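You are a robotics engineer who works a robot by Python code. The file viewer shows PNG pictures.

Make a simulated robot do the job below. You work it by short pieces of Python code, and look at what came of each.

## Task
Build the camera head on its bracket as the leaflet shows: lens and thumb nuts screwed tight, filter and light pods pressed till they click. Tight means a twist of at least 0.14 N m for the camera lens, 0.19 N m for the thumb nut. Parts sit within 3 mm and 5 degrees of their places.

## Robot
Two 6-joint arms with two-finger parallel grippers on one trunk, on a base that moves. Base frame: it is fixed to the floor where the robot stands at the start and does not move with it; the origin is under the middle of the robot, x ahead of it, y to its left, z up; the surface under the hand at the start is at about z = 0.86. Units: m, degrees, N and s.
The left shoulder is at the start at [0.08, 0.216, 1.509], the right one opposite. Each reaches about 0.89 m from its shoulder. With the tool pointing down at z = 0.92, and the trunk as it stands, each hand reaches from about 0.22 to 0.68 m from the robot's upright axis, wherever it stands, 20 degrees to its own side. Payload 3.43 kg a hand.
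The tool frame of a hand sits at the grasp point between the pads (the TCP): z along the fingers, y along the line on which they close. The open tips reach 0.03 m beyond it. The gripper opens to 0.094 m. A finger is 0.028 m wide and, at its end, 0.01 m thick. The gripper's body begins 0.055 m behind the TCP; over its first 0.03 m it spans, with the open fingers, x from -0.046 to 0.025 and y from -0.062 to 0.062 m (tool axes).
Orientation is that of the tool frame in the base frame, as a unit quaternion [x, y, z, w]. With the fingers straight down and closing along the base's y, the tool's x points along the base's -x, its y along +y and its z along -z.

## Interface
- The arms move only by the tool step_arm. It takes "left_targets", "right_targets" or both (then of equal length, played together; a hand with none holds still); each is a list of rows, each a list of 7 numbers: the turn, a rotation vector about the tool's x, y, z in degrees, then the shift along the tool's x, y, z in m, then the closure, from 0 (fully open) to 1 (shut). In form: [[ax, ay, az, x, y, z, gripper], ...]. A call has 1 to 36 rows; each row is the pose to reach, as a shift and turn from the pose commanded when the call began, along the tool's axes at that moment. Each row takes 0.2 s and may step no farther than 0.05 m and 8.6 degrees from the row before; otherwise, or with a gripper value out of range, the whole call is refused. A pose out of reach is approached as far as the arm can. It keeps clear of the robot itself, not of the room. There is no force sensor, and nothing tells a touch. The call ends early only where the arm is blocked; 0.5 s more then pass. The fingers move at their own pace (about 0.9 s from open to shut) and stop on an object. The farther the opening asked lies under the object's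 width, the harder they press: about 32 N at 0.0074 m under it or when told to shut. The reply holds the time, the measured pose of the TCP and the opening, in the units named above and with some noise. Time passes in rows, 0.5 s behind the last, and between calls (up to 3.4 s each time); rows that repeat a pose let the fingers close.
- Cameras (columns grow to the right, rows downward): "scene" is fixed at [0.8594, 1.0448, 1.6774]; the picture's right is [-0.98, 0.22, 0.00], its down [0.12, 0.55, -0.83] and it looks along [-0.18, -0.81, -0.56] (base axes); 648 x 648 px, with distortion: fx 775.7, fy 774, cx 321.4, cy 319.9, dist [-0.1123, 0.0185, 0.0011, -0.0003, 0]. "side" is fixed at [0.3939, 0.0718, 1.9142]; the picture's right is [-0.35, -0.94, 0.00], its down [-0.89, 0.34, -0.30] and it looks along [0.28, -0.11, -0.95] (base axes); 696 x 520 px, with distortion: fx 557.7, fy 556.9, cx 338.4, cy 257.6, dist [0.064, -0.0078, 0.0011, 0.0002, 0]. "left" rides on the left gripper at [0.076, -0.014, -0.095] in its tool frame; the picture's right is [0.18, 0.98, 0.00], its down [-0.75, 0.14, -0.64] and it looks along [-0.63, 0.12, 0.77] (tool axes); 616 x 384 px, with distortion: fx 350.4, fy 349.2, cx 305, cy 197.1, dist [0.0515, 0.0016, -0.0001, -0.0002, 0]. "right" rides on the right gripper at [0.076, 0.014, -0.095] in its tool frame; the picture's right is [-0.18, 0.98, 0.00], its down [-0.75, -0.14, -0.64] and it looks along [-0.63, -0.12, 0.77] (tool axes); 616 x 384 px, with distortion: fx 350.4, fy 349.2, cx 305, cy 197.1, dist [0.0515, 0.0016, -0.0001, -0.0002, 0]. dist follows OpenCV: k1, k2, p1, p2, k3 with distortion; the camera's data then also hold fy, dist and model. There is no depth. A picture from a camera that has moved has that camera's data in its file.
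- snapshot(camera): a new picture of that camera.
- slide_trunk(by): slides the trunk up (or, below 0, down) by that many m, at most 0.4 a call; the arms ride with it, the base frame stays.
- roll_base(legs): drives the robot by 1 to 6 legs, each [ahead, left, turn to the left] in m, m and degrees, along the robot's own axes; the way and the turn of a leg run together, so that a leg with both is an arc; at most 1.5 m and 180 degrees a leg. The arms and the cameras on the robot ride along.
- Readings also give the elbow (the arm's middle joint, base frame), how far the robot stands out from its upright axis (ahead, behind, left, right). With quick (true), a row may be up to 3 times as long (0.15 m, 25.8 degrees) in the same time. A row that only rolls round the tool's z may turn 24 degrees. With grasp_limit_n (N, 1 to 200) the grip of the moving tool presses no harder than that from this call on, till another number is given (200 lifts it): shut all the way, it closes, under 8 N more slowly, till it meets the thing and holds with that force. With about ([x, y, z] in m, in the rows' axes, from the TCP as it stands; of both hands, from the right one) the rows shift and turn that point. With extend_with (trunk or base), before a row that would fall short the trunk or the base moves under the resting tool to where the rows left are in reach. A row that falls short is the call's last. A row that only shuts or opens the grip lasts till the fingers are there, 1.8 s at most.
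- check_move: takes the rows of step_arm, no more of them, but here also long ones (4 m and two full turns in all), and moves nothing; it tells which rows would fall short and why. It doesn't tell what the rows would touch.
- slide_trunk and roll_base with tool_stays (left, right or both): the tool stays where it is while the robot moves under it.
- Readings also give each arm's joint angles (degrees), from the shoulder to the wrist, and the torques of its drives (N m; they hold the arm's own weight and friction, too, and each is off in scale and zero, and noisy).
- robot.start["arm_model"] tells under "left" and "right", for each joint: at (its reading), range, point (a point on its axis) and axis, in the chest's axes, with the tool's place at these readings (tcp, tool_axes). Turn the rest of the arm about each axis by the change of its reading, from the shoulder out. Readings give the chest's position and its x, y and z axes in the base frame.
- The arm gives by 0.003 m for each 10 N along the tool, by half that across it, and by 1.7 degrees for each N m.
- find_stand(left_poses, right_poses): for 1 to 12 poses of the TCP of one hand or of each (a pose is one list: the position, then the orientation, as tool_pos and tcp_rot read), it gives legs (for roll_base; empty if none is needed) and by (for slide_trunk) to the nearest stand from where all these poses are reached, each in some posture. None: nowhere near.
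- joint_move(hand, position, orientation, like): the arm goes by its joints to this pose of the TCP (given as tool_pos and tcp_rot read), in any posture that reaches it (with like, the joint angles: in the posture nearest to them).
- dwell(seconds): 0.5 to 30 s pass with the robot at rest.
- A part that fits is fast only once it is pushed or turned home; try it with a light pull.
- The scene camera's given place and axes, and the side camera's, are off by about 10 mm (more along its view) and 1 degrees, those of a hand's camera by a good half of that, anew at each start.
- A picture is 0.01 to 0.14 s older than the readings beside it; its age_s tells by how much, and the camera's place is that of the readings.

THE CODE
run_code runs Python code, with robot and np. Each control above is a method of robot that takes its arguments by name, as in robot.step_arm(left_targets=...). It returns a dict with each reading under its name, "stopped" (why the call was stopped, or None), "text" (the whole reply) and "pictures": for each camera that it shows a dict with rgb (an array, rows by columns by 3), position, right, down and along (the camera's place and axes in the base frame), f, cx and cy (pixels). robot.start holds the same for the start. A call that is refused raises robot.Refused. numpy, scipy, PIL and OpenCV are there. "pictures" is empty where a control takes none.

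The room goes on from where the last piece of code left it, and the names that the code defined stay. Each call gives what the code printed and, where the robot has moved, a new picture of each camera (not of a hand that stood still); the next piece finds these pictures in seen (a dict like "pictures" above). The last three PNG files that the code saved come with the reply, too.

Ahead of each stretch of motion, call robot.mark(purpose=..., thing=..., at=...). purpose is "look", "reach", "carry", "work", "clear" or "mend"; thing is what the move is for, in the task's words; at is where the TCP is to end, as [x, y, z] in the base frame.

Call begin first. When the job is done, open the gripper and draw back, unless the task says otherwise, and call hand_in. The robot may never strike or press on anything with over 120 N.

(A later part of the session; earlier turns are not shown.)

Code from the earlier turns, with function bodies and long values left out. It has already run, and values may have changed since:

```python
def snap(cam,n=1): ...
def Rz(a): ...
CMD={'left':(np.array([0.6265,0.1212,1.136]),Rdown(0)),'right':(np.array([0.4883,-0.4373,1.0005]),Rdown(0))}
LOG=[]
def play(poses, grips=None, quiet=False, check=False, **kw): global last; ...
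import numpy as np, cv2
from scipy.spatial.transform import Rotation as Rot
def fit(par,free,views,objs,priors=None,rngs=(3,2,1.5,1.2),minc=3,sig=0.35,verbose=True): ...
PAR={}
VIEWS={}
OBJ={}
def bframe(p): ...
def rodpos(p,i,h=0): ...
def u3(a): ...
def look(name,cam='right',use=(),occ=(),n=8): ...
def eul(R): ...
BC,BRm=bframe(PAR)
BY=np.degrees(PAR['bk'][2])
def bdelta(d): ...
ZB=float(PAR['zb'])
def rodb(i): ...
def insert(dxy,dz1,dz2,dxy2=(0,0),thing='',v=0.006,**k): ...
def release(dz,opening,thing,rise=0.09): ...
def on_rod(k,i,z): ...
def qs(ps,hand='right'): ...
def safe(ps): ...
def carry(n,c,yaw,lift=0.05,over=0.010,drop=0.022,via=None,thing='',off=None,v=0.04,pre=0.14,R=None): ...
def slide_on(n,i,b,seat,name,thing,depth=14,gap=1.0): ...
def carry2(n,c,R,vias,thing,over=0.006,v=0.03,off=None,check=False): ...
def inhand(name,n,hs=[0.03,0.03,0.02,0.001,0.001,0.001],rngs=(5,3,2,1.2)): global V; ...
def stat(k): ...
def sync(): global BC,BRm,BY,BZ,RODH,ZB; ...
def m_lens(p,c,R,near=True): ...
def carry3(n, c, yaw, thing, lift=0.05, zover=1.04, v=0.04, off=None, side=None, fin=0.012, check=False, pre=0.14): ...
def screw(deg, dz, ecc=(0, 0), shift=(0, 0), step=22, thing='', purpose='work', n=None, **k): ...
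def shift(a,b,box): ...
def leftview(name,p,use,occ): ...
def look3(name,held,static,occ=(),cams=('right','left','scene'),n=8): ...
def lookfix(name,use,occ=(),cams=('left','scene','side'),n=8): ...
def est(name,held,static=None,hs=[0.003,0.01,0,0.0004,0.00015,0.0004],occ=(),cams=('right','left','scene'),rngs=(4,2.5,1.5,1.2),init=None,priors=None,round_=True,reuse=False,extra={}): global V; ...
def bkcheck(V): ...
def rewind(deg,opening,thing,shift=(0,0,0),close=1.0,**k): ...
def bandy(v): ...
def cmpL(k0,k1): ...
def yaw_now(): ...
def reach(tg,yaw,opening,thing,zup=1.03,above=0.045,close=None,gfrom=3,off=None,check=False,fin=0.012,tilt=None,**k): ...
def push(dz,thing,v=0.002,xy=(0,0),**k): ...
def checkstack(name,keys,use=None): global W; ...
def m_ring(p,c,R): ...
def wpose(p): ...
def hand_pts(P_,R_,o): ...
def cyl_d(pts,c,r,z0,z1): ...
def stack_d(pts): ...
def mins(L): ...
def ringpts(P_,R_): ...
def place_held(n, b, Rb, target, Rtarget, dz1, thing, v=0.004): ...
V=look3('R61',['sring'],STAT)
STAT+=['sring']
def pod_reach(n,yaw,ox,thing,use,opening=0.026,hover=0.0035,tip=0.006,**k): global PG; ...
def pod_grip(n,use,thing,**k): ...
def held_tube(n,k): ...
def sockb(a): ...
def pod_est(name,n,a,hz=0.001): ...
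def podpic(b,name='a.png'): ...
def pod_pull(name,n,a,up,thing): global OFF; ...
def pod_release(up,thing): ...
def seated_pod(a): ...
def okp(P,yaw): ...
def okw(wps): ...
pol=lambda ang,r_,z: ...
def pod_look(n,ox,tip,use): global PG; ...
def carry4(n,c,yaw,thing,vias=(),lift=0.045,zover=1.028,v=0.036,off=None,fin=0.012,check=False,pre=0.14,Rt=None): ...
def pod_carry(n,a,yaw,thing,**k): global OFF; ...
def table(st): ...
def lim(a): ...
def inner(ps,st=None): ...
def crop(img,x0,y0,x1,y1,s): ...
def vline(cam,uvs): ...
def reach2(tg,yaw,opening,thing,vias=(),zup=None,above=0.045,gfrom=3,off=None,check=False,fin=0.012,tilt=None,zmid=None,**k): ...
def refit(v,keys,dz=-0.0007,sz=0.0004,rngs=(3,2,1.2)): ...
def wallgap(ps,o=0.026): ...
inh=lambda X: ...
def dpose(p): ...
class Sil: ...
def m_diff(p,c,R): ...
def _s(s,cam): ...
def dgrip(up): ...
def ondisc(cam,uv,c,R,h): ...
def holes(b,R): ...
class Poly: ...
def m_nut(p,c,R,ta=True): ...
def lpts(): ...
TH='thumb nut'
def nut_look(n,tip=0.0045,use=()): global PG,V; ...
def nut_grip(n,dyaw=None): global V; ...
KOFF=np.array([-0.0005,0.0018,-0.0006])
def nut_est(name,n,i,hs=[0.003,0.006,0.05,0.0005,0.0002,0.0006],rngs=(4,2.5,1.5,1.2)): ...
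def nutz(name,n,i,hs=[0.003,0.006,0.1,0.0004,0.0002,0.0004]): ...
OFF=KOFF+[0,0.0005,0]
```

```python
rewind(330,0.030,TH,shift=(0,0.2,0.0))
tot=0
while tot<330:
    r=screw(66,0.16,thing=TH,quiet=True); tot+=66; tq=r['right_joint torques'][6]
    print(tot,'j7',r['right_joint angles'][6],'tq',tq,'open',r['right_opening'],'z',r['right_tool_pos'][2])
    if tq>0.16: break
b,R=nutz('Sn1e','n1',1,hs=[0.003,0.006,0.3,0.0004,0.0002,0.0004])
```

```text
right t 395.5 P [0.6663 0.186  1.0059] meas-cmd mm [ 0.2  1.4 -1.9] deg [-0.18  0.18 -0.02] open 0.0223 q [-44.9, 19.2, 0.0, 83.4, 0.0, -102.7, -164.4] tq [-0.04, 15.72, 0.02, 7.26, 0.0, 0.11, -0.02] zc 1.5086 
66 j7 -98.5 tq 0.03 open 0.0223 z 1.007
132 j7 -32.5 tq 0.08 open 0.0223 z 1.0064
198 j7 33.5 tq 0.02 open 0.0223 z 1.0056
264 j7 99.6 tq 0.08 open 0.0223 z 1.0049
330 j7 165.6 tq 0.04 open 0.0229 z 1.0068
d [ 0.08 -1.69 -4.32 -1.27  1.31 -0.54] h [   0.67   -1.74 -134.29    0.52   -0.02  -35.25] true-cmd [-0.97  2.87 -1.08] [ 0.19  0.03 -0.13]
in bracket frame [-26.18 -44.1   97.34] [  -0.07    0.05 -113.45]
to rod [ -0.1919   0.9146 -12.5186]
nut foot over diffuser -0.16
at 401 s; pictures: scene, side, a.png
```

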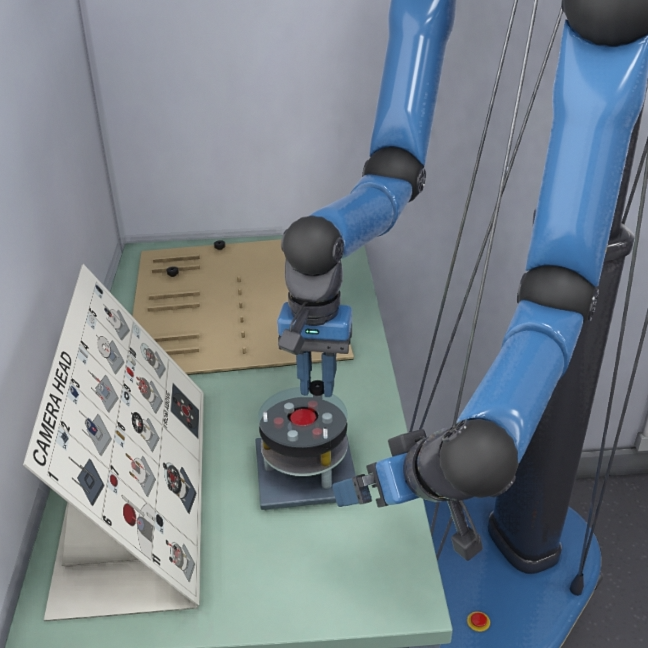

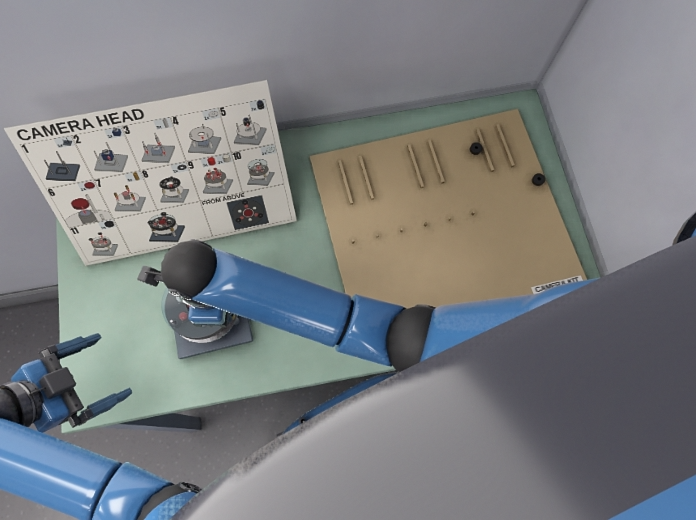

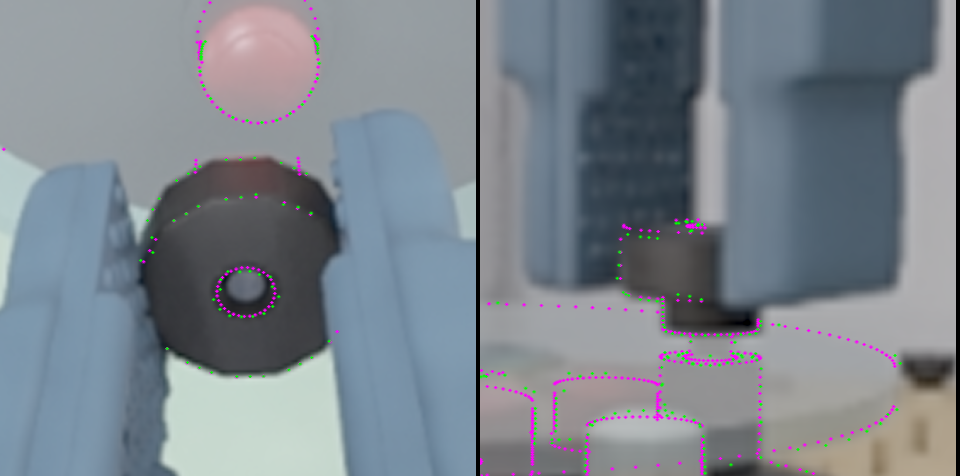

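```python
rewind(240,0.030,TH,shift=(0,0,0.0))
tot=0
while tot<235:
    r=screw(40,0.08,thing=TH,quiet=True); tot+=40; tq=r['right_joint torques'][6]
    print(tot,'j7',r['right_joint angles'][6],'tq',tq,'open',r['right_opening'],'z',r['right_tool_pos'][2],'yaw err',round(eul(Rot.from_quat(r['right_tcp_rot']).as_matrix()@CMD['right'][1].T)[2],2))
    if tq>0.15: break
b,R=nutz('Sn1f','n1',1,hs=[0.003,0.006,0.3,0.0004,0.0002,0.0004])
```

```text
right t 405.6 P [0.6658 0.1847 1.0075] meas-cmd mm [-0.3  0.1  0.5] deg [-0.2  -0.15  0.28] open 0.0237 q [-45.1, 19.1, 0.0, 83.7, -0.3, -102.8, -74.5] tq [-0.34, 16.03, -0.58, 7.5, 0.24, 0.61, -0.06] zc 1.5079 
40 j7 -34.3 tq 0.05 open 0.0237 z 1.0073 yaw err -0.16
80 j7 5.7 tq 0.09 open 0.0237 z 1.0072 yaw err -0.08
120 j7 45.4 tq -0.02 open 0.0224 z 1.0069 yaw err 0.22
160 j7 85.0 tq 0.26 open 0.0237 z 1.0063 yaw err 0.59
d [-5.35  1.68 -4.12 -0.13  1.71  1.23] h [  -0.2     0.6  -190.39   -0.6     0.05  -36.95] true-cmd [-0.79  2.47  1.02] [-0.5   0.28  0.36]
in bracket frame [-26.42 -44.14  97.41] [ -0.57  -0.11 -36.16]
to rod [ -0.4286   0.8749 -12.4463]
nut foot over diffuser -0.09
at 410 s; pictures: scene, right, side, a.png
```

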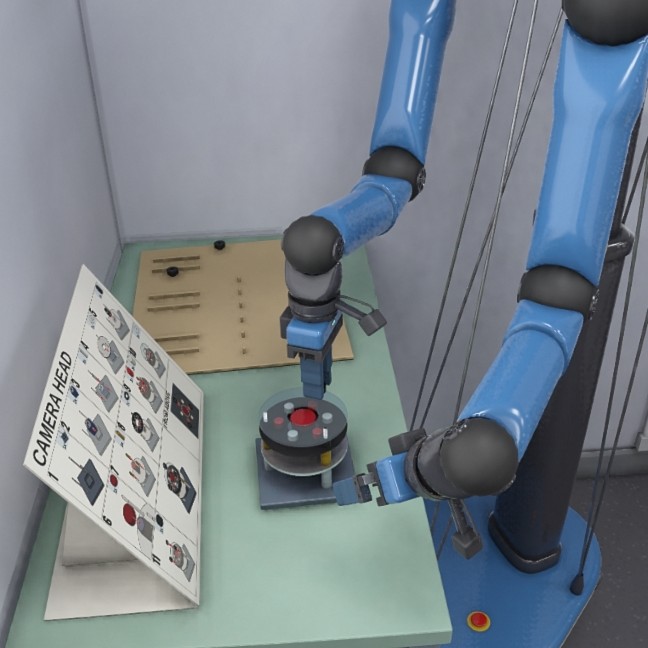

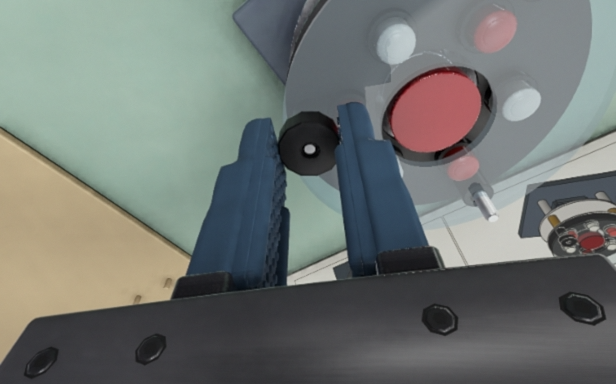

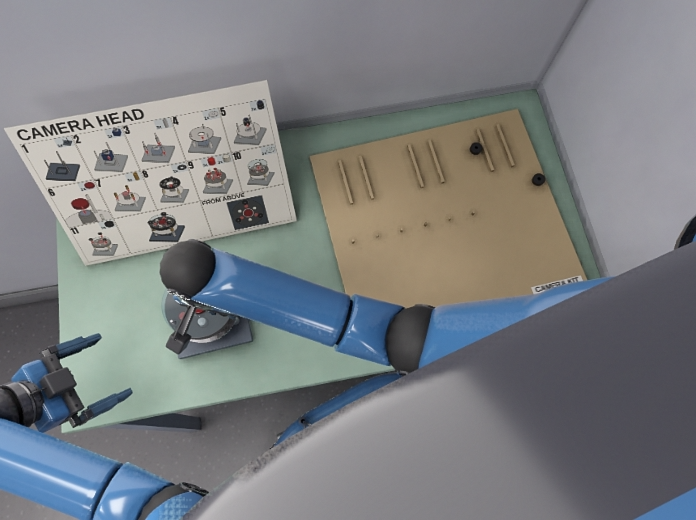

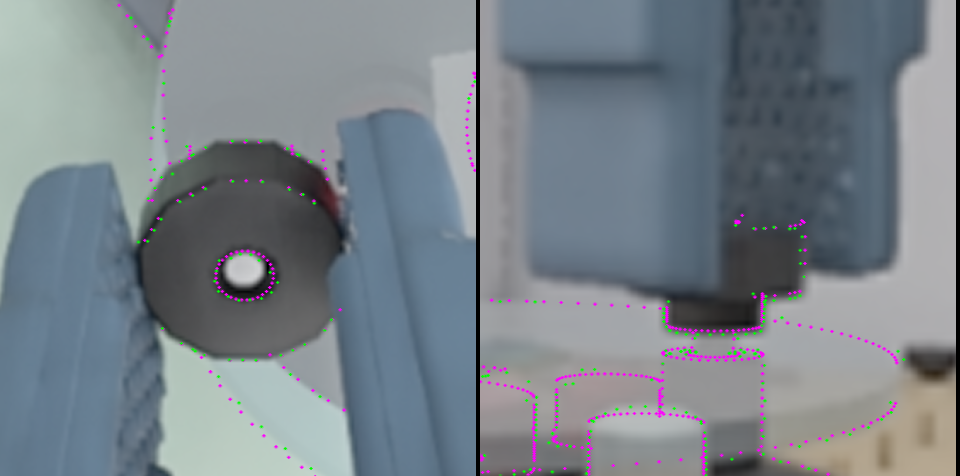

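```python
s_=robot.snapshot(camera='right'); print([k for k in s_.keys()])
def tq7(n=6):
    o=[]
    for i in range(n):
        s_=robot.snapshot(camera='side')
        if 'right_joint torques' not in s_: return None
        o.append((s_['right_joint torques'][6],s_['right_joint angles'][6],s_['time_s']))
    return np.array(o)
print(tq7())
print([(l[1]['right_joint angles'][6],l[1]['right_joint torques'][6]) for l in LOG[-16:]])
```

```text
['stopped', 'text', 'taken', 'pictures']
None
[(165.5, 0.0), (-164.5, -0.01), (165.7, 0.04), (-164.4, -0.03), (165.6, 0.04), (-164.4, -0.02), (-98.5, 0.03), (-32.5, 0.08), (33.5, 0.02), (99.6, 0.08), (165.6, 0.04), (-74.5, -0.06), (-34.3, 0.05), (5.7, 0.09), (45.4, -0.02), (85.0, 0.26)]
at 410 s; pictures: none, as the robot has not moved
```

```python
def twist(deg,**k):
    r=screw(deg,0.0,thing=TH,quiet=True,step=11,**k); tq=r['right_joint torques'][6]
    print('j7',r['right_joint angles'][6],'tq',tq,'open',r['right_opening'],'yaw err',round(eul(Rot.from_quat(r['right_tcp_rot']).as_matrix()@CMD['right'][1].T)[2],2)); return tq
def phase(name,n):
    v=look(name,use=['h'+n]); v['via']=name; res=[]; h0=PAR['h_'+n].copy()
    for a0 in (-15,-7.5,0,7.5):
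        PAR['h_'+n]=h0.copy(); PAR['h_'+n][2]=np.radians(a0)
        sd,st=fit(PAR,{'h_'+n:[0.003,0.005,0.3,0.001,0.0003,0.0005]},[v],OBJ,rngs=(3,2,1.2),verbose=False); res.append((st[0][3],PAR['h_'+n].copy()))
    res.sort(key=lambda x:x[0]); PAR['h_'+n]=res[0][1]; return (np.degrees(res[0][1][2])+15)%30-15
print(phase('ph0','n1'))
twist(10,grasp_limit_n=30); print(phase('ph1','n1'))
twist(10); print(phase('ph2','n1'))
twist(10); print(phase('ph3','n1'))
b,R=nutz('Sn1g','n1',1,hs=[0.003,0.006,0.3,0.0004,0.0002,0.0004])
a,b_=VIEWS['L3']['img'],V[1]['img']; s0=shift(a,b_,(470,95,600,170)); print('bracket px vs leaflet',shift(a,b_,(245,5,290,35))[:2]-s0[:2],shift(a,b_,(390,45,425,85))[:2]-s0[:2])
```

```text
-10.980545274393892
j7 95.2 tq 0.25 open 0.0238 yaw err 0.33
-1.2944394176085936
j7 105.2 tq 0.14 open 0.0236 yaw err 0.38
9.002881592665943
j7 115.7 tq 0.02 open 0.0226 yaw err -0.03
-10.754740329977173
d [ 0.4   1.07 -0.3  -0.77  1.38  0.66] h [  -0.02    3.91 -183.34   -0.42    0.05  -36.63] true-cmd [-0.73  1.87  0.2 ] [-0.02  0.21 -0.11]
in bracket frame [-25.96 -44.33  96.9 ] [ -0.23   0.26 -66.24]
to rod [  0.0335   0.6824 -12.9522]
nut foot over diffuser -0.6
bracket px vs leaflet [-0.77 -0.18] [-0.57 -0.19]
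at 412 s; pictures: scene, right, side, a.png
```

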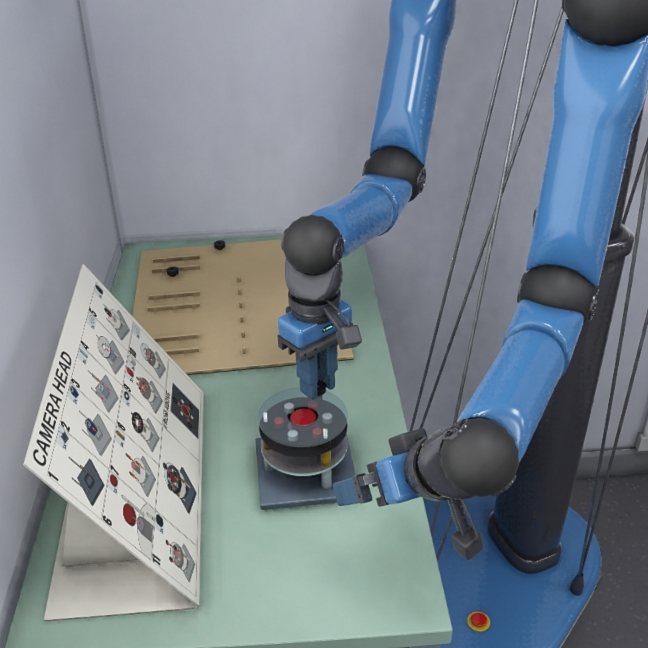

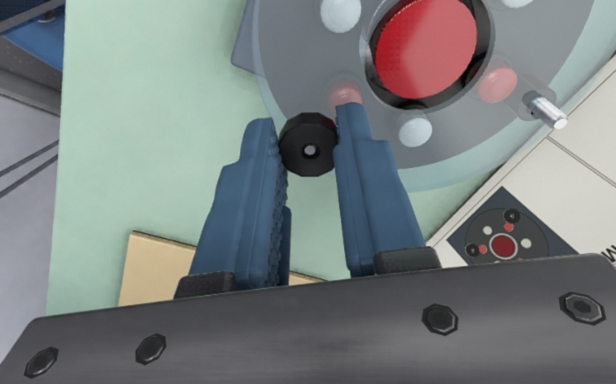

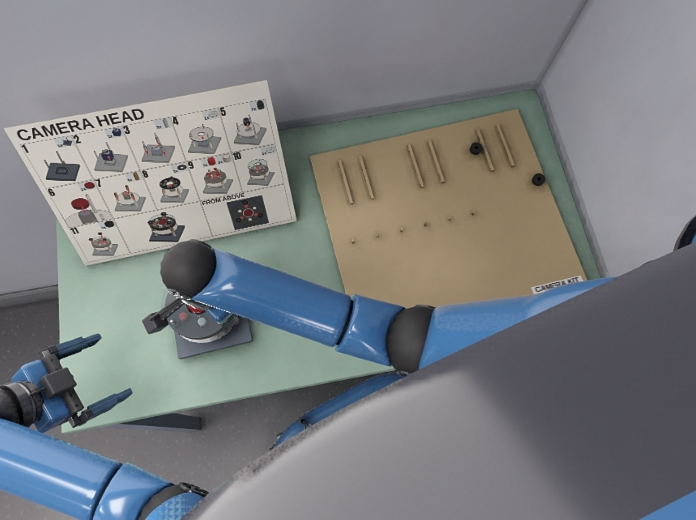

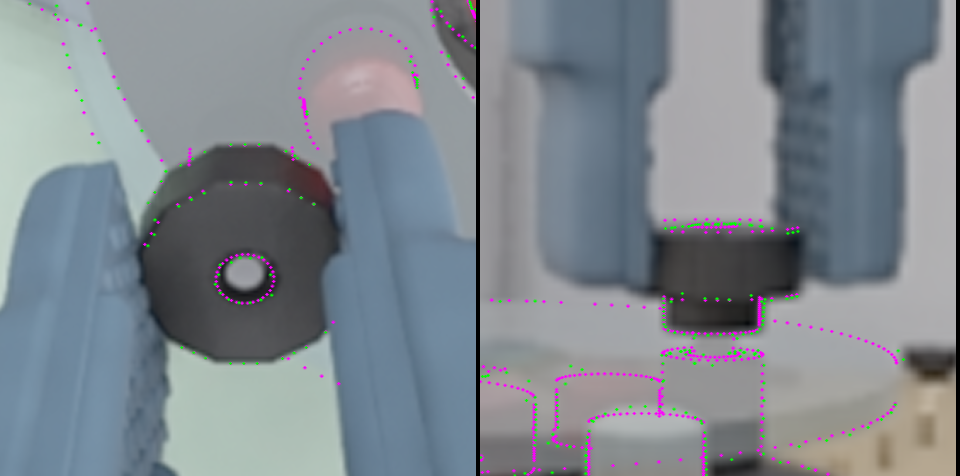

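```python
twist(5,grasp_limit_n=200); print(phase('ph4','n1'))
twist(5); print(phase('ph5','n1'))
```

```text
j7 120.2 tq 0.27 open 0.0225 yaw err 0.43
-6.949071480106809
j7 124.6 tq 0.41 open 0.0225 yaw err 0.98
-5.3724916949832195
at 413 s; pictures: scene, right, side
```

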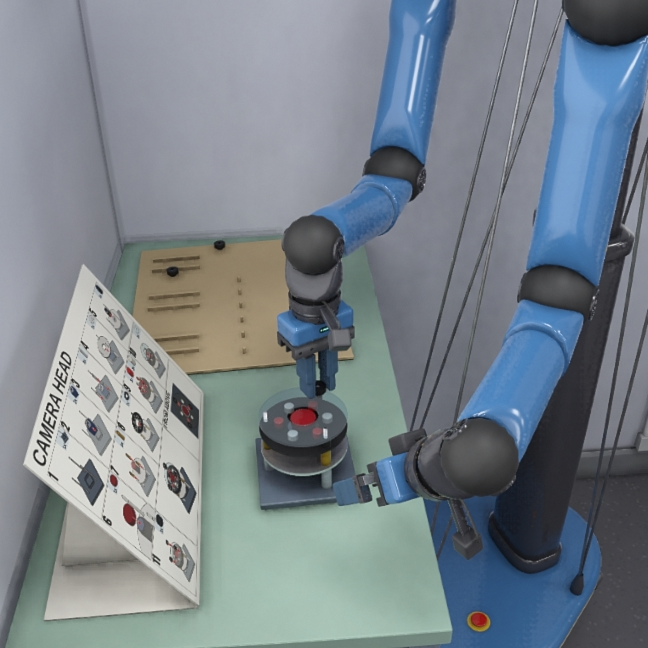

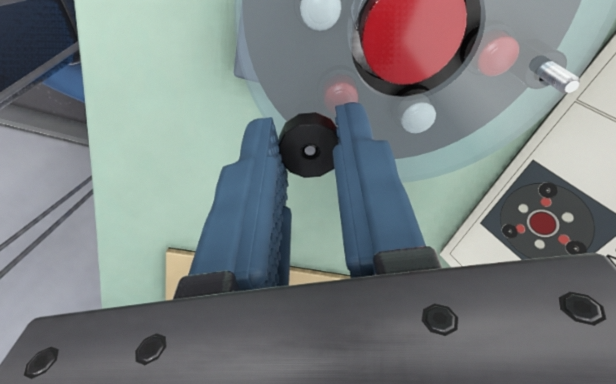

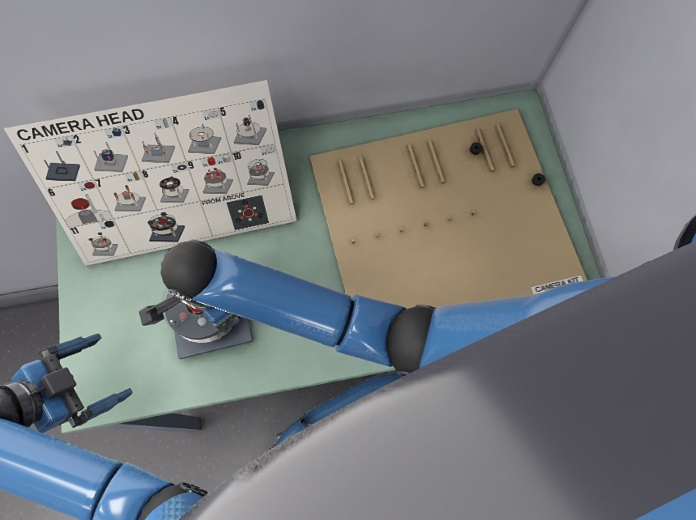

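```python
release(0,0.031,TH,rise=0.03)
def seated_nut(i,ph):
    n='sn%d'%i; PAR['z_'+n]=np.array([0.0973]); PAR['a_'+n]=np.array([np.radians(ph)])
    OBJ[n]=lambda p,v:m_nut(p,rodpos(p,i,p['z_'+n][0]),Rz(np.degrees(p['a_'+n][0])),ta=False); STAT.append(n)
def brk(name):
    W=lookfix(name,['bplate','rods','sring','splate'],cams=('scene','side')); k=[k for k in ('br','bpose','b') if k in PAR]
    return W
print([k for k in PAR if k.startswith('b')])
seated_nut(1,yaw_now()+np.degrees(PAR['h_n1'][2])+1.0)
for c_,k_ in (('scene','scene10'),('side','side10')):
    im=snap(c_,12)['f32']; a=VIEWS[k_]['img']
    boxes={'scene':[(252,480,290,512),(335,440,360,470)],'side':[(170,340,200,362),(232,322,258,348)]}[c_]
    print(c_,[np.round(shift(a,im,bx)[:2],2) for bx in boxes])
```

```text
['bk', 'bz', 'bdim']
scene [array([ 0.42, -0.05]), array([-0.  ,  0.02])]
side [array([0.23, 0.12]), array([ 0.42, -0.13])]
at 414 s; pictures: scene, right, side
```

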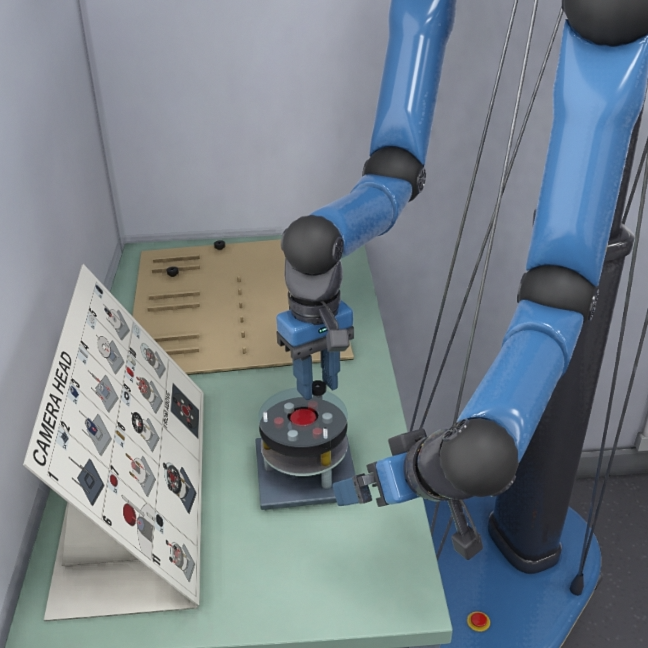

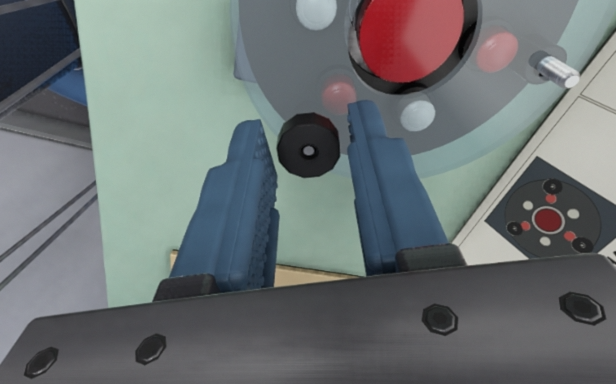

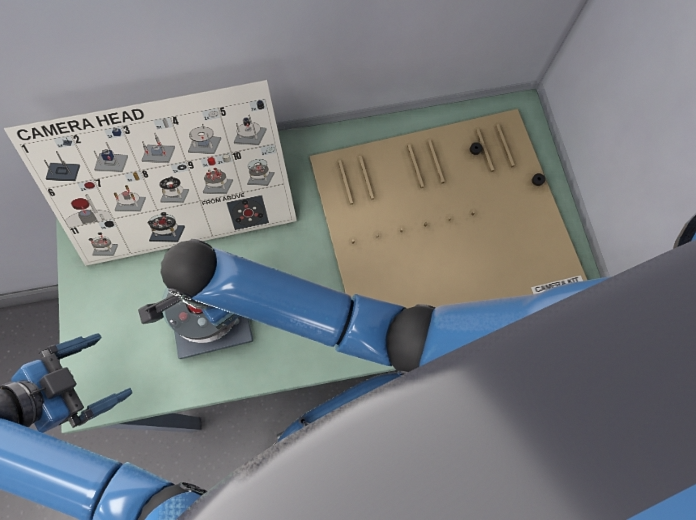

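```python
def bkfit(vs):
    k0=PAR['bk'].copy(); us=[v_['use'] for v_ in vs]
    for v_ in vs: v_['use']=['bplate']; 
    oc=[v_['occ'] for v_ in vs]
    for v_ in vs: v_['occ']=['sring','splate']
    sd,st=fit(PAR,{'bk':[0.002,0.002,0.02]},vs,OBJ,rngs=(2,1.5,1.2),verbose=False); k=PAR['bk'].copy(); PAR['bk']=k0
    for v_,u,o in zip(vs,us,oc): v_['use']=u; v_['occ']=o
    return k
BKREF=bkfit([VIEWS['scene10'],VIEWS['side10']]); BK0=PAR['bk'].copy()
def bkupdate():
    global BC,BY,BRm
    k=bkfit(lookfix('bku',[],cams=('scene','side'),n=16)); d=k-BKREF; PAR['bk']=BK0+d; BC,BRm=bframe(PAR); BY=np.degrees(PAR['bk'][2]); print('bracket moved',np.round(d[:2]*1000,2),'mm',round(np.degrees(d[2]),2),'deg')
print(BKREF-BK0); bkupdate()
yw=-82.6; tg=np.array([*PAR['xy_n3'],ZB+0.03+0.0050+0.004])
c=reach2(tg,yw,0.034,TH,zup=1.03,gfrom=3,check=True); print(c[:3],wallgap(c[3],0.034))
reach2(tg,yw,0.034,TH,zup=1.03,gfrom=3)
v=nut_look('n3',tip=0.005)
```

```text
[-0.     -0.0005  0.0019]
bracket moved [-0.13 -0.17] mm 0.14 deg
(22, np.float64(0.11992860759215332), 'every row is in reach') (np.float64(0.1558521480660256), np.float64(0.013355500729532522))
right t 419.1 P [ 0.7262 -0.4809  0.9067] meas-cmd mm [-0.2  0.8 -1.8] deg [-0.15 -0.17  0.3 ] open 0.0343 q [47.9, 16.4, 0.0, 69.7, 0.0, -85.9, 42.2] tq [-0.51, 14.36, 0.29, 7.39, 0.08, 0.02, 0.05] zc 1.5082 
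d [ 0.02 -0.04 -0.   -0.09 -0.15  0.35] true-cmd [ 0.28  0.87 -1.46] [-0.07 -0.19  0.3 ] to go [-1.247   1.3117 -3.84  ] flat off by 0.2476761701489636 [('Pn3', 'qn3', 72, np.float64(0.2682112019388889))]
at 419 s; pictures: scene, right, side, a.png
```

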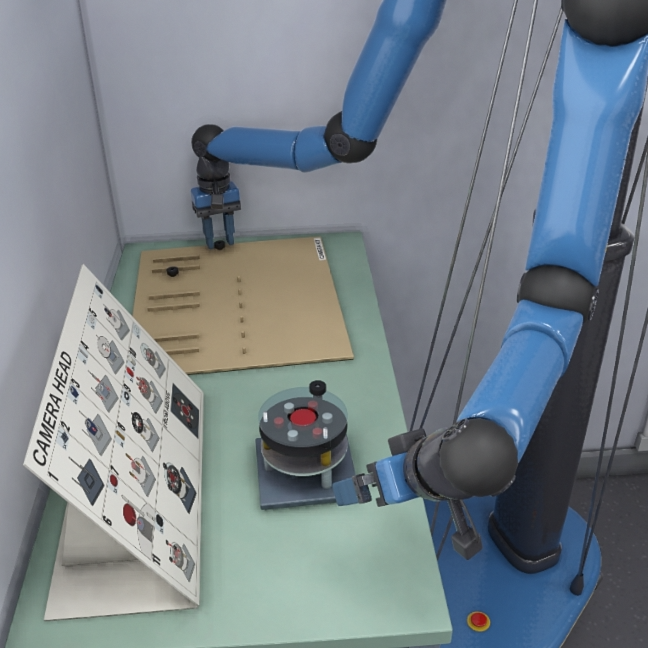

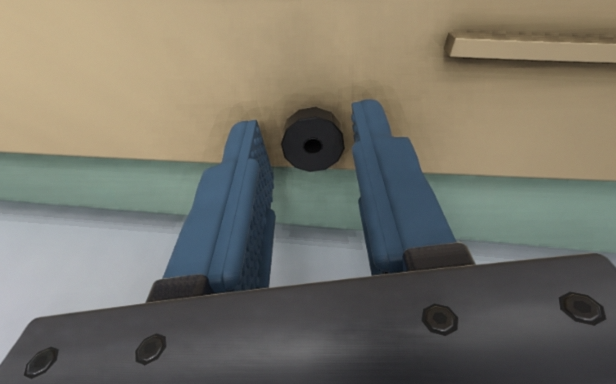

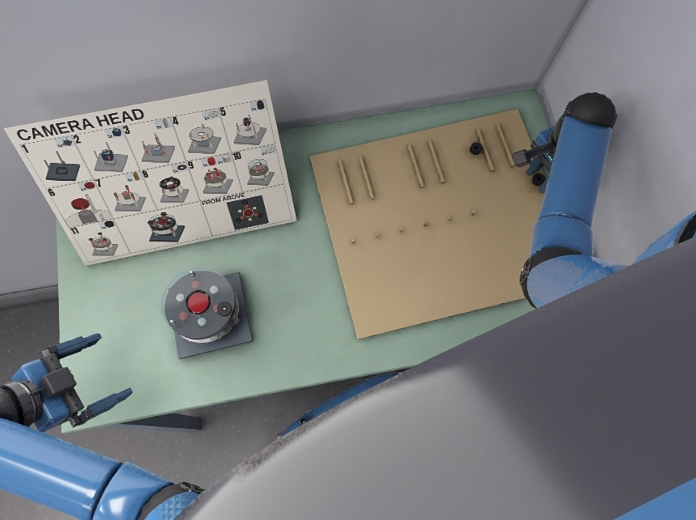

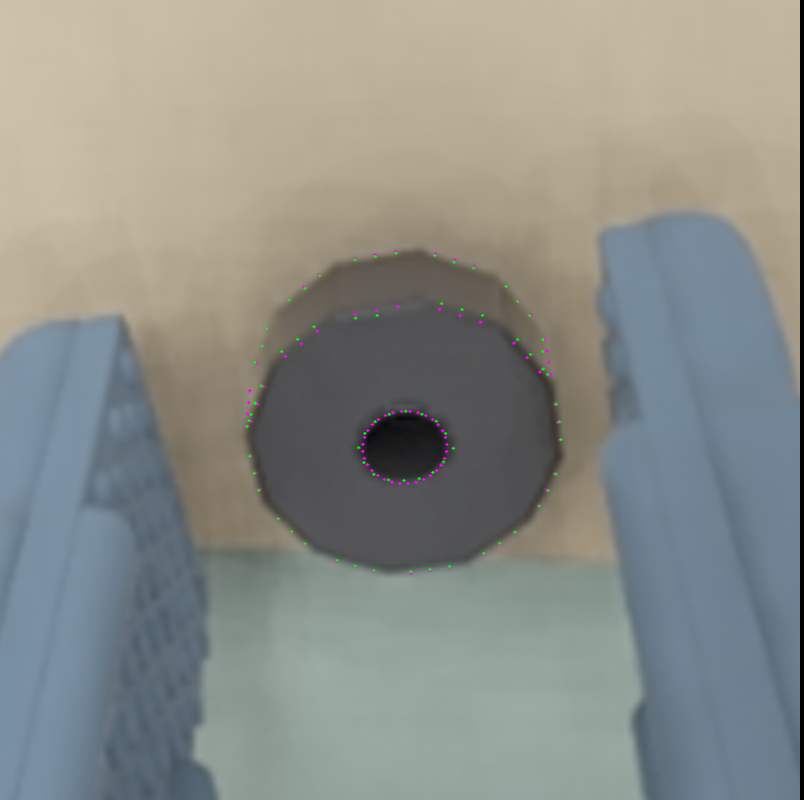

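```python
v=nut_grip('n3')
```

```text
right t 420.5 P [ 0.7286 -0.4799  0.9038] meas-cmd mm [ 1.   0.4 -0.9] deg [-0.08 -0.09  0.06] open 0.0231 q [47.5, 16.5, 0.0, 68.8, 0.0, -85.2, 42.5] tq [-0.58, 14.66, 0.05, 7.37, 0.01, 0.07, 0.03] zc 1.5082 
h [  0.24   0.59  -3.46   1.24  -0.01 -35.69] [ 2.92  4.61 26.9   0.18  0.07  0.27] [('Gn3', 'hn3', 48, np.float64(0.17973640584256312))]
at 421 s; pictures: scene, right, side, a.png
```

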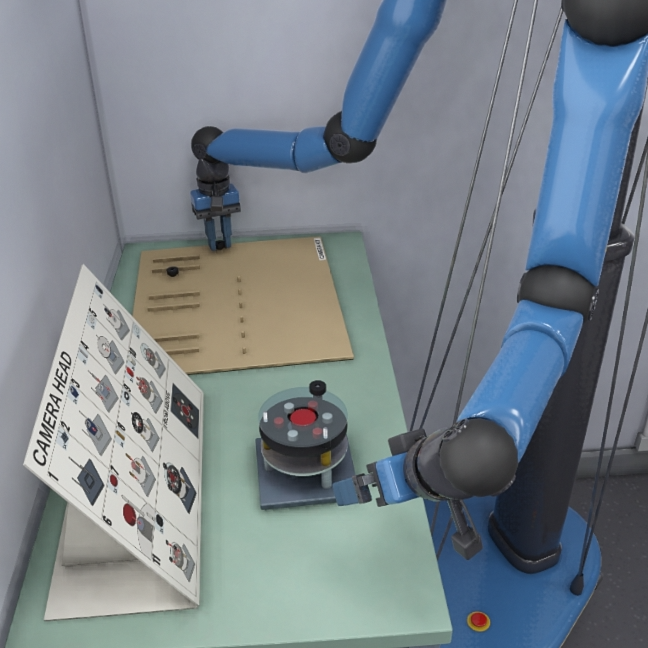

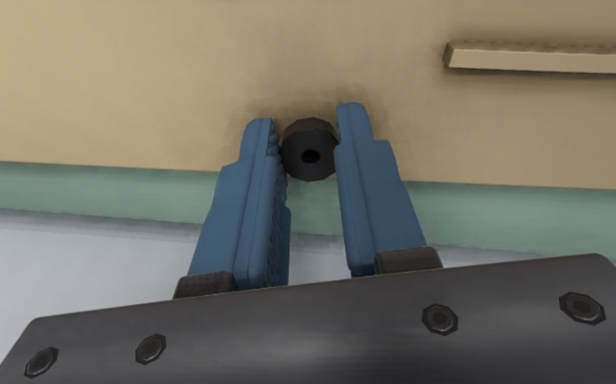

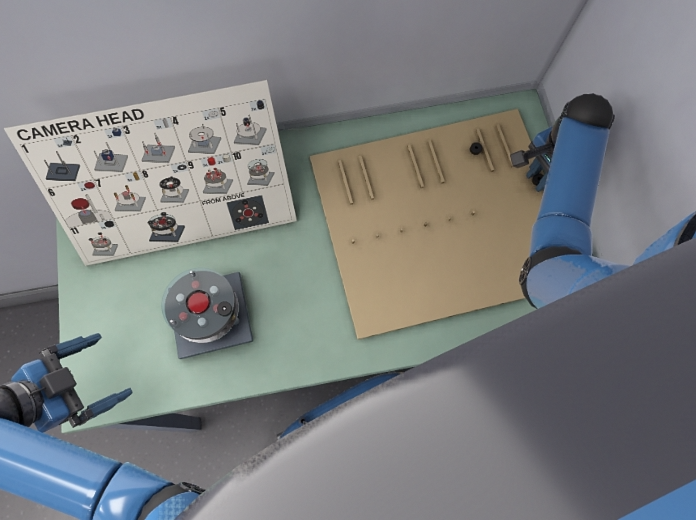

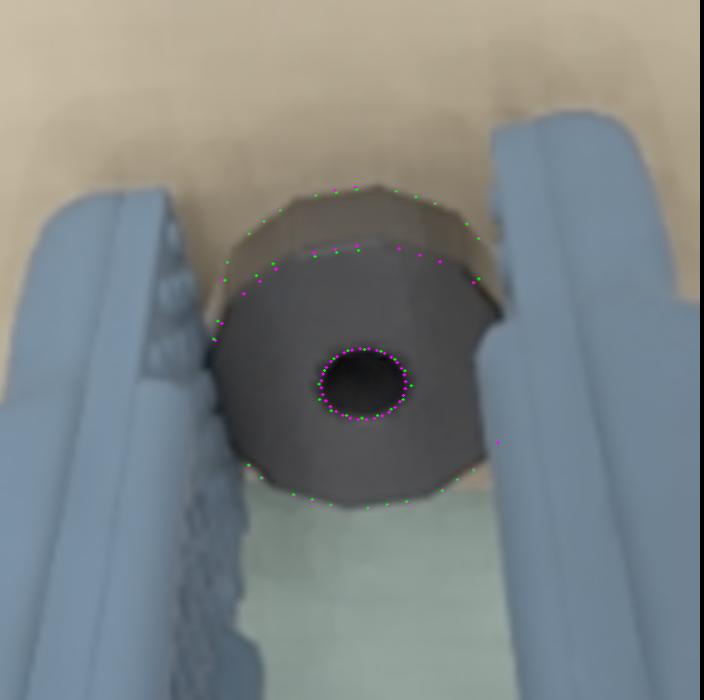

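```python
KOFF=np.array([-0.0004,0.0018,-0.0005])
cC=BC+bdelta(rodb(2)+[0,0,3.5])
_play=play; cap={}
def play(p,*a,**k):
    cap['ps']=p['right']; return _play(p,*a,**k)
print(carry4('n3',cC,133,TH,zover=1.033,fin=0.006,pre=0.15,v=0.038,check=True),wallgap(cap['ps'],0.024)); play=_play
carry4('n3',cC,133,TH,zover=1.033,fin=0.006,pre=0.15,v=0.038); OFF=KOFF.copy()
b,R=nut_est('Hn3','n3',2,hs=[0.003,0.006,0.15,0.0005,0.0002,0.0006])
```

```text
(30, np.float64(0.12385975647127442), 'right hand would fall short: row 24, 25, 26, 27, 28, 29, 30 (row 24: joint 6 at its end (1 is at the shoulder); short by 0.012 m and 134.0 degrees; another posture of the arm reaches the last pose; with extend_with the robot looks for a place from which the rows are in reach)') (np.float64(0.15488171533406672), np.float64(0.01473765441886296))
right t 427.0 P [0.677  0.2715 1.0215] meas-cmd mm [-0.5 -1.1 -1.4] deg [-0.15 -0.06  0.23] open 0.023 q [-49.7, 33.1, 0.0, 63.8, -0.1, -97.0, -75.7] tq [-1.08, 20.02, -0.48, 7.01, 0.01, 0.07, -0.04] zc 1.5082 
d [ 0.72  4.08 -3.85 -0.22  2.13  0.1 ] h [  1.1    5.99  -9.06   1.2   -0.03 -35.7 ] true-cmd [-1.81  0.97 -1.32] [-0.14  0.16 -0.03]
in bracket frame [-27.33  43.9  112.53] [  0.27   0.33 139.69]
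to rod [-1.3401 -1.1098  2.671 ]
at 427 s; pictures: scene, right, side, a.png
```

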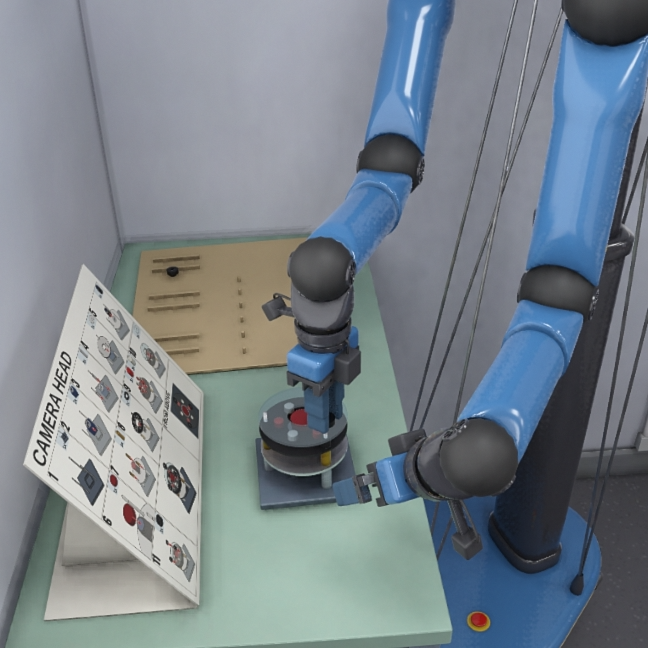

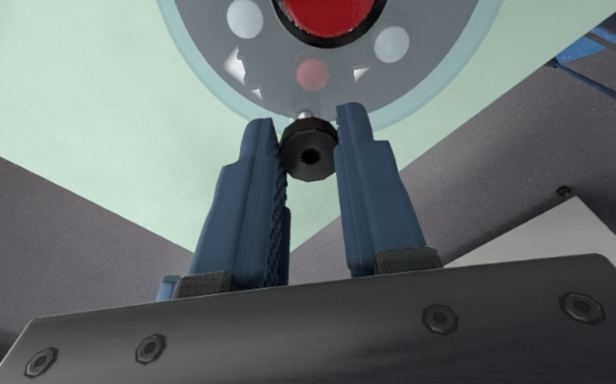

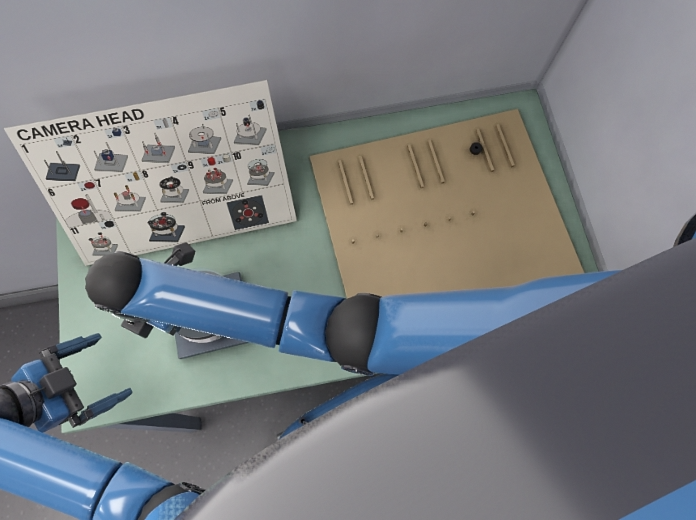

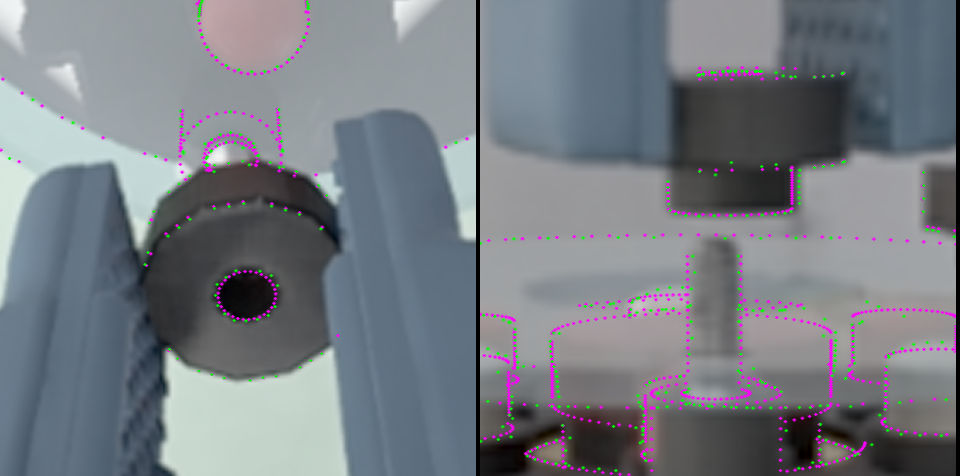

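```python
e=b-rodb(2)
insert((-e[0],-e[1]),-0.7,-(e[2]+4.0),thing=TH,v=0.002)
b,R=nut_est('In3','n3',2)
```

```text
right t 428.2 P [0.6799 0.2732 1.0191] meas-cmd mm [ 0.9 -0.3  2.8] deg [-0.09 -0.21  0.08] open 0.023 q [-49.5, 33.8, 0.0, 61.9, -0.2, -95.8, -75.8] tq [-2.23, 16.12, -0.19, 5.35, 0.4, 0.38, 0.04] zc 1.509 
d [ 2.25  2.65  4.46 -0.2   1.56  0.35] h [  1.23  12.5   -4.27   1.44  -0.11 -36.12] true-cmd [-0.45  0.91  2.9 ] [ 0.   -0.04  0.29]
in bracket frame [-24.66  45.45 109.65] [  0.04   0.74 140.29]
to rod [ 1.326   0.4343 -0.2093]
at 428 s; pictures: scene, right, side, a.png
```

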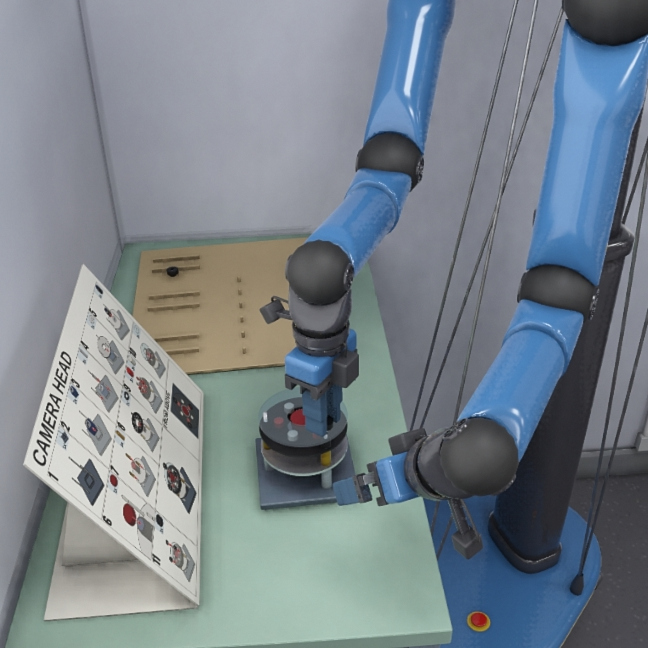

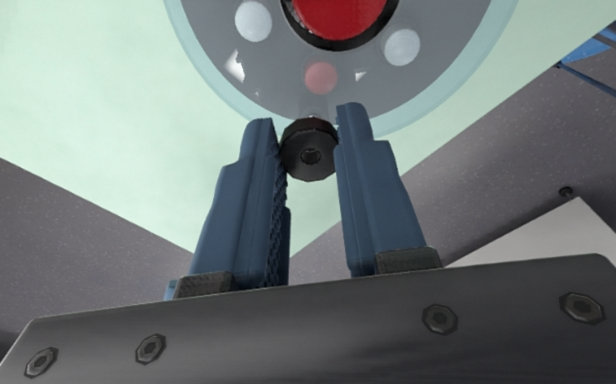

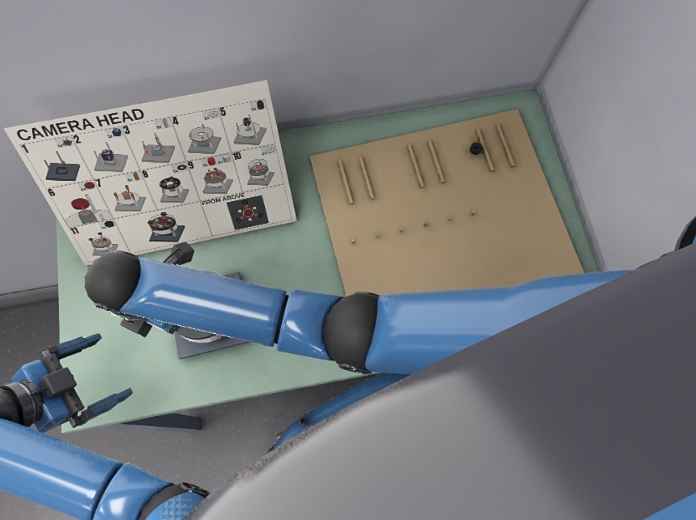

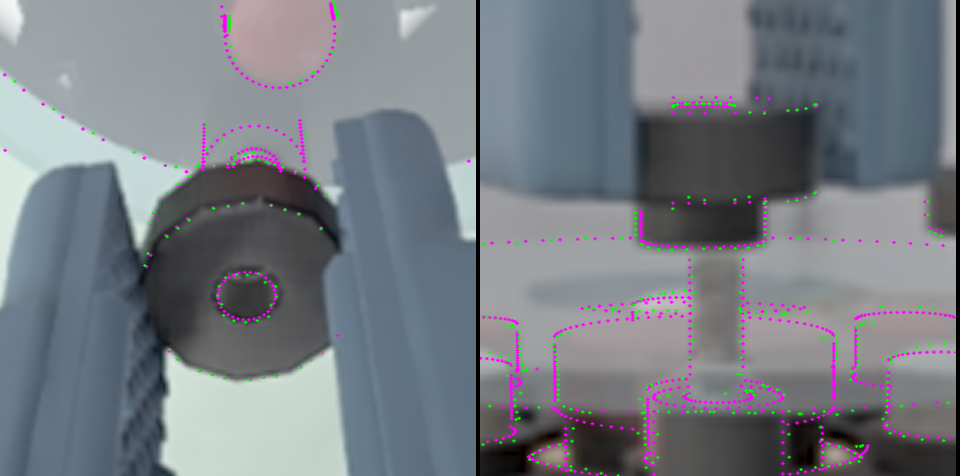

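```python
P0,R0=CMD['right']; a=P0+bdelta([0,0,2.8]); c_=a+bdelta([-1.0,-0.35,0]); tg=c_+bdelta([0,0,-2.8])
robot.mark(purpose='mend',thing=TH,at=[float(x) for x in tg])
play({'right':[(a,R0),((a+c_)/2,R0),(c_,R0),((c_+tg)/2,R0),(tg,R0)]})
OFF=KOFF+[-0.001,-0.0008,0]
b,R=nut_est('In3b','n3',2)
```

```text
right t 429.6 P [0.6767 0.2751 1.0164] meas-cmd mm [-1.3  1.8  0.1] deg [-0.15 -0.06  0.23] open 0.023 q [-49.7, 33.6, 0.0, 61.9, -0.1, -95.6, -75.7] tq [0.09, 19.72, -0.05, 7.48, 0.02, 0.15, -0.06] zc 1.5089 
d [ 2.17  3.64 -1.    0.12  0.38 -0.12] h [  0.88  16.81  -2.38   1.39  -0.08 -36.1 ] true-cmd [-1.    1.68 -0.16] [-0.01  0.15  0.06]
in bracket frame [-26.39  45.71 106.61] [  0.17   0.87 140.17]
to rod [-0.4037  0.7004 -3.2424]
at 430 s; pictures: scene, side, a.png
```

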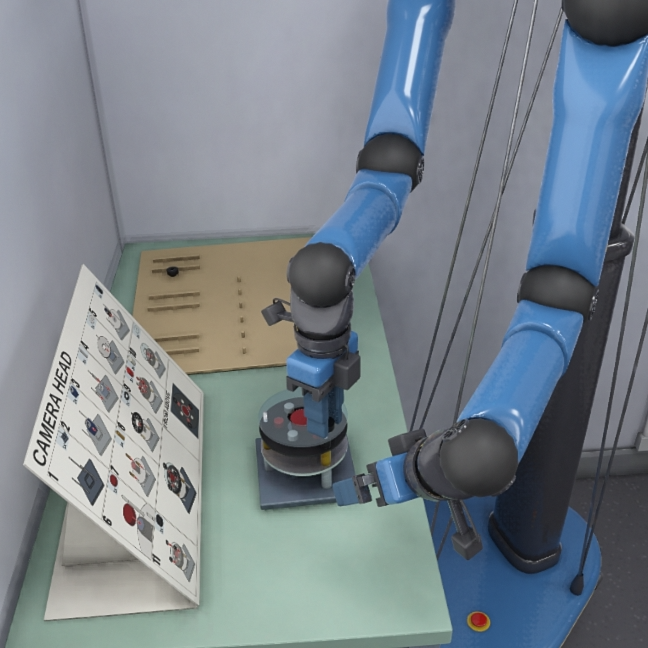

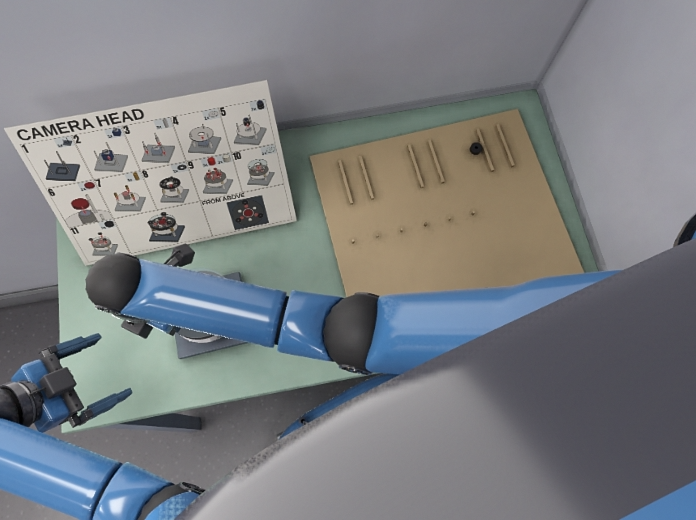

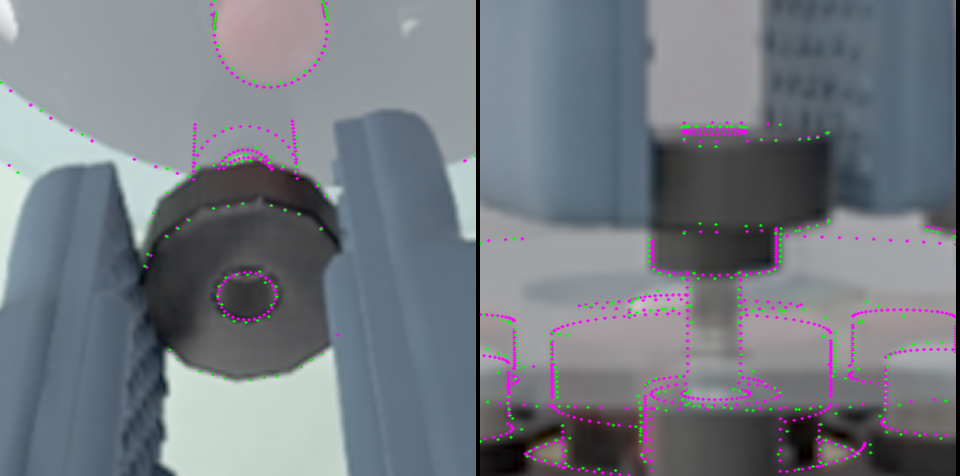

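```python
insert((0.2,-0.2),-2.0,-7.6,thing=TH,v=0.003); OFF=OFF+[0,0,0.0016]
b,R=nutz('In3c','n3',2)
assert 99.9<b[2]<101.8
try: screw(240,0.1,ecc=(1.3,0),thing=TH)
except robot.Refused as ex: print(ex)
OFF=OFF+[0,0,-0.0006]
b,R=nutz('Sn3a','n3',2)
```

```text
right t 430.7 P [0.6778 0.2738 1.0089] meas-cmd mm [-0.3  0.8  0.2] deg [-0.05 -0.11  0.23] open 0.0225 q [-49.5, 33.7, 0.0, 60.5, -0.1, -94.4, -75.8] tq [0.27, 18.4, -0.01, 6.26, -0.27, 0.69, -0.08] zc 1.5083 
d [ 0.44  5.54 -1.2  -0.48  1.03  1.02] h [  1.1   17.24 -12.38   1.13  -0.07 -35.86] true-cmd [-0.92  1.73  1.39] [-0.04  0.23  0.11]
in bracket frame [-25.97  45.38 100.82] [  0.25   0.87 139.65]
to rod [ 0.014   0.3631 -9.0405]
nut foot over diffuser 3.32
right t 435.3 P [0.6774 0.2746 1.0082] meas-cmd mm [-0.2 -0.6 -0.4] deg [ 0.07 -0.09  0.07] open 0.0225 q [-49.8, 33.8, 0.0, 60.3, 0.0, -94.0, 164.5] tq [-0.4, 18.21, -0.19, 6.34, 0.07, 0.29, 0.03] zc 1.5084 
d [-0.7  -1.21  0.19 -0.88  1.7   0.38] h [  0.25  15.48 -25.96   1.07   0.02 -35.65] true-cmd [-1.33  1.9   0.45] [-0.03 -0.21  0.03]
in bracket frame [-26.24  45.81  99.97] [   0.21    0.93 -101.22]
to rod [-0.2563  0.797  -9.8845]
nut foot over diffuser 2.47
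at 442 s; pictures: scene, right, side, a.png
```

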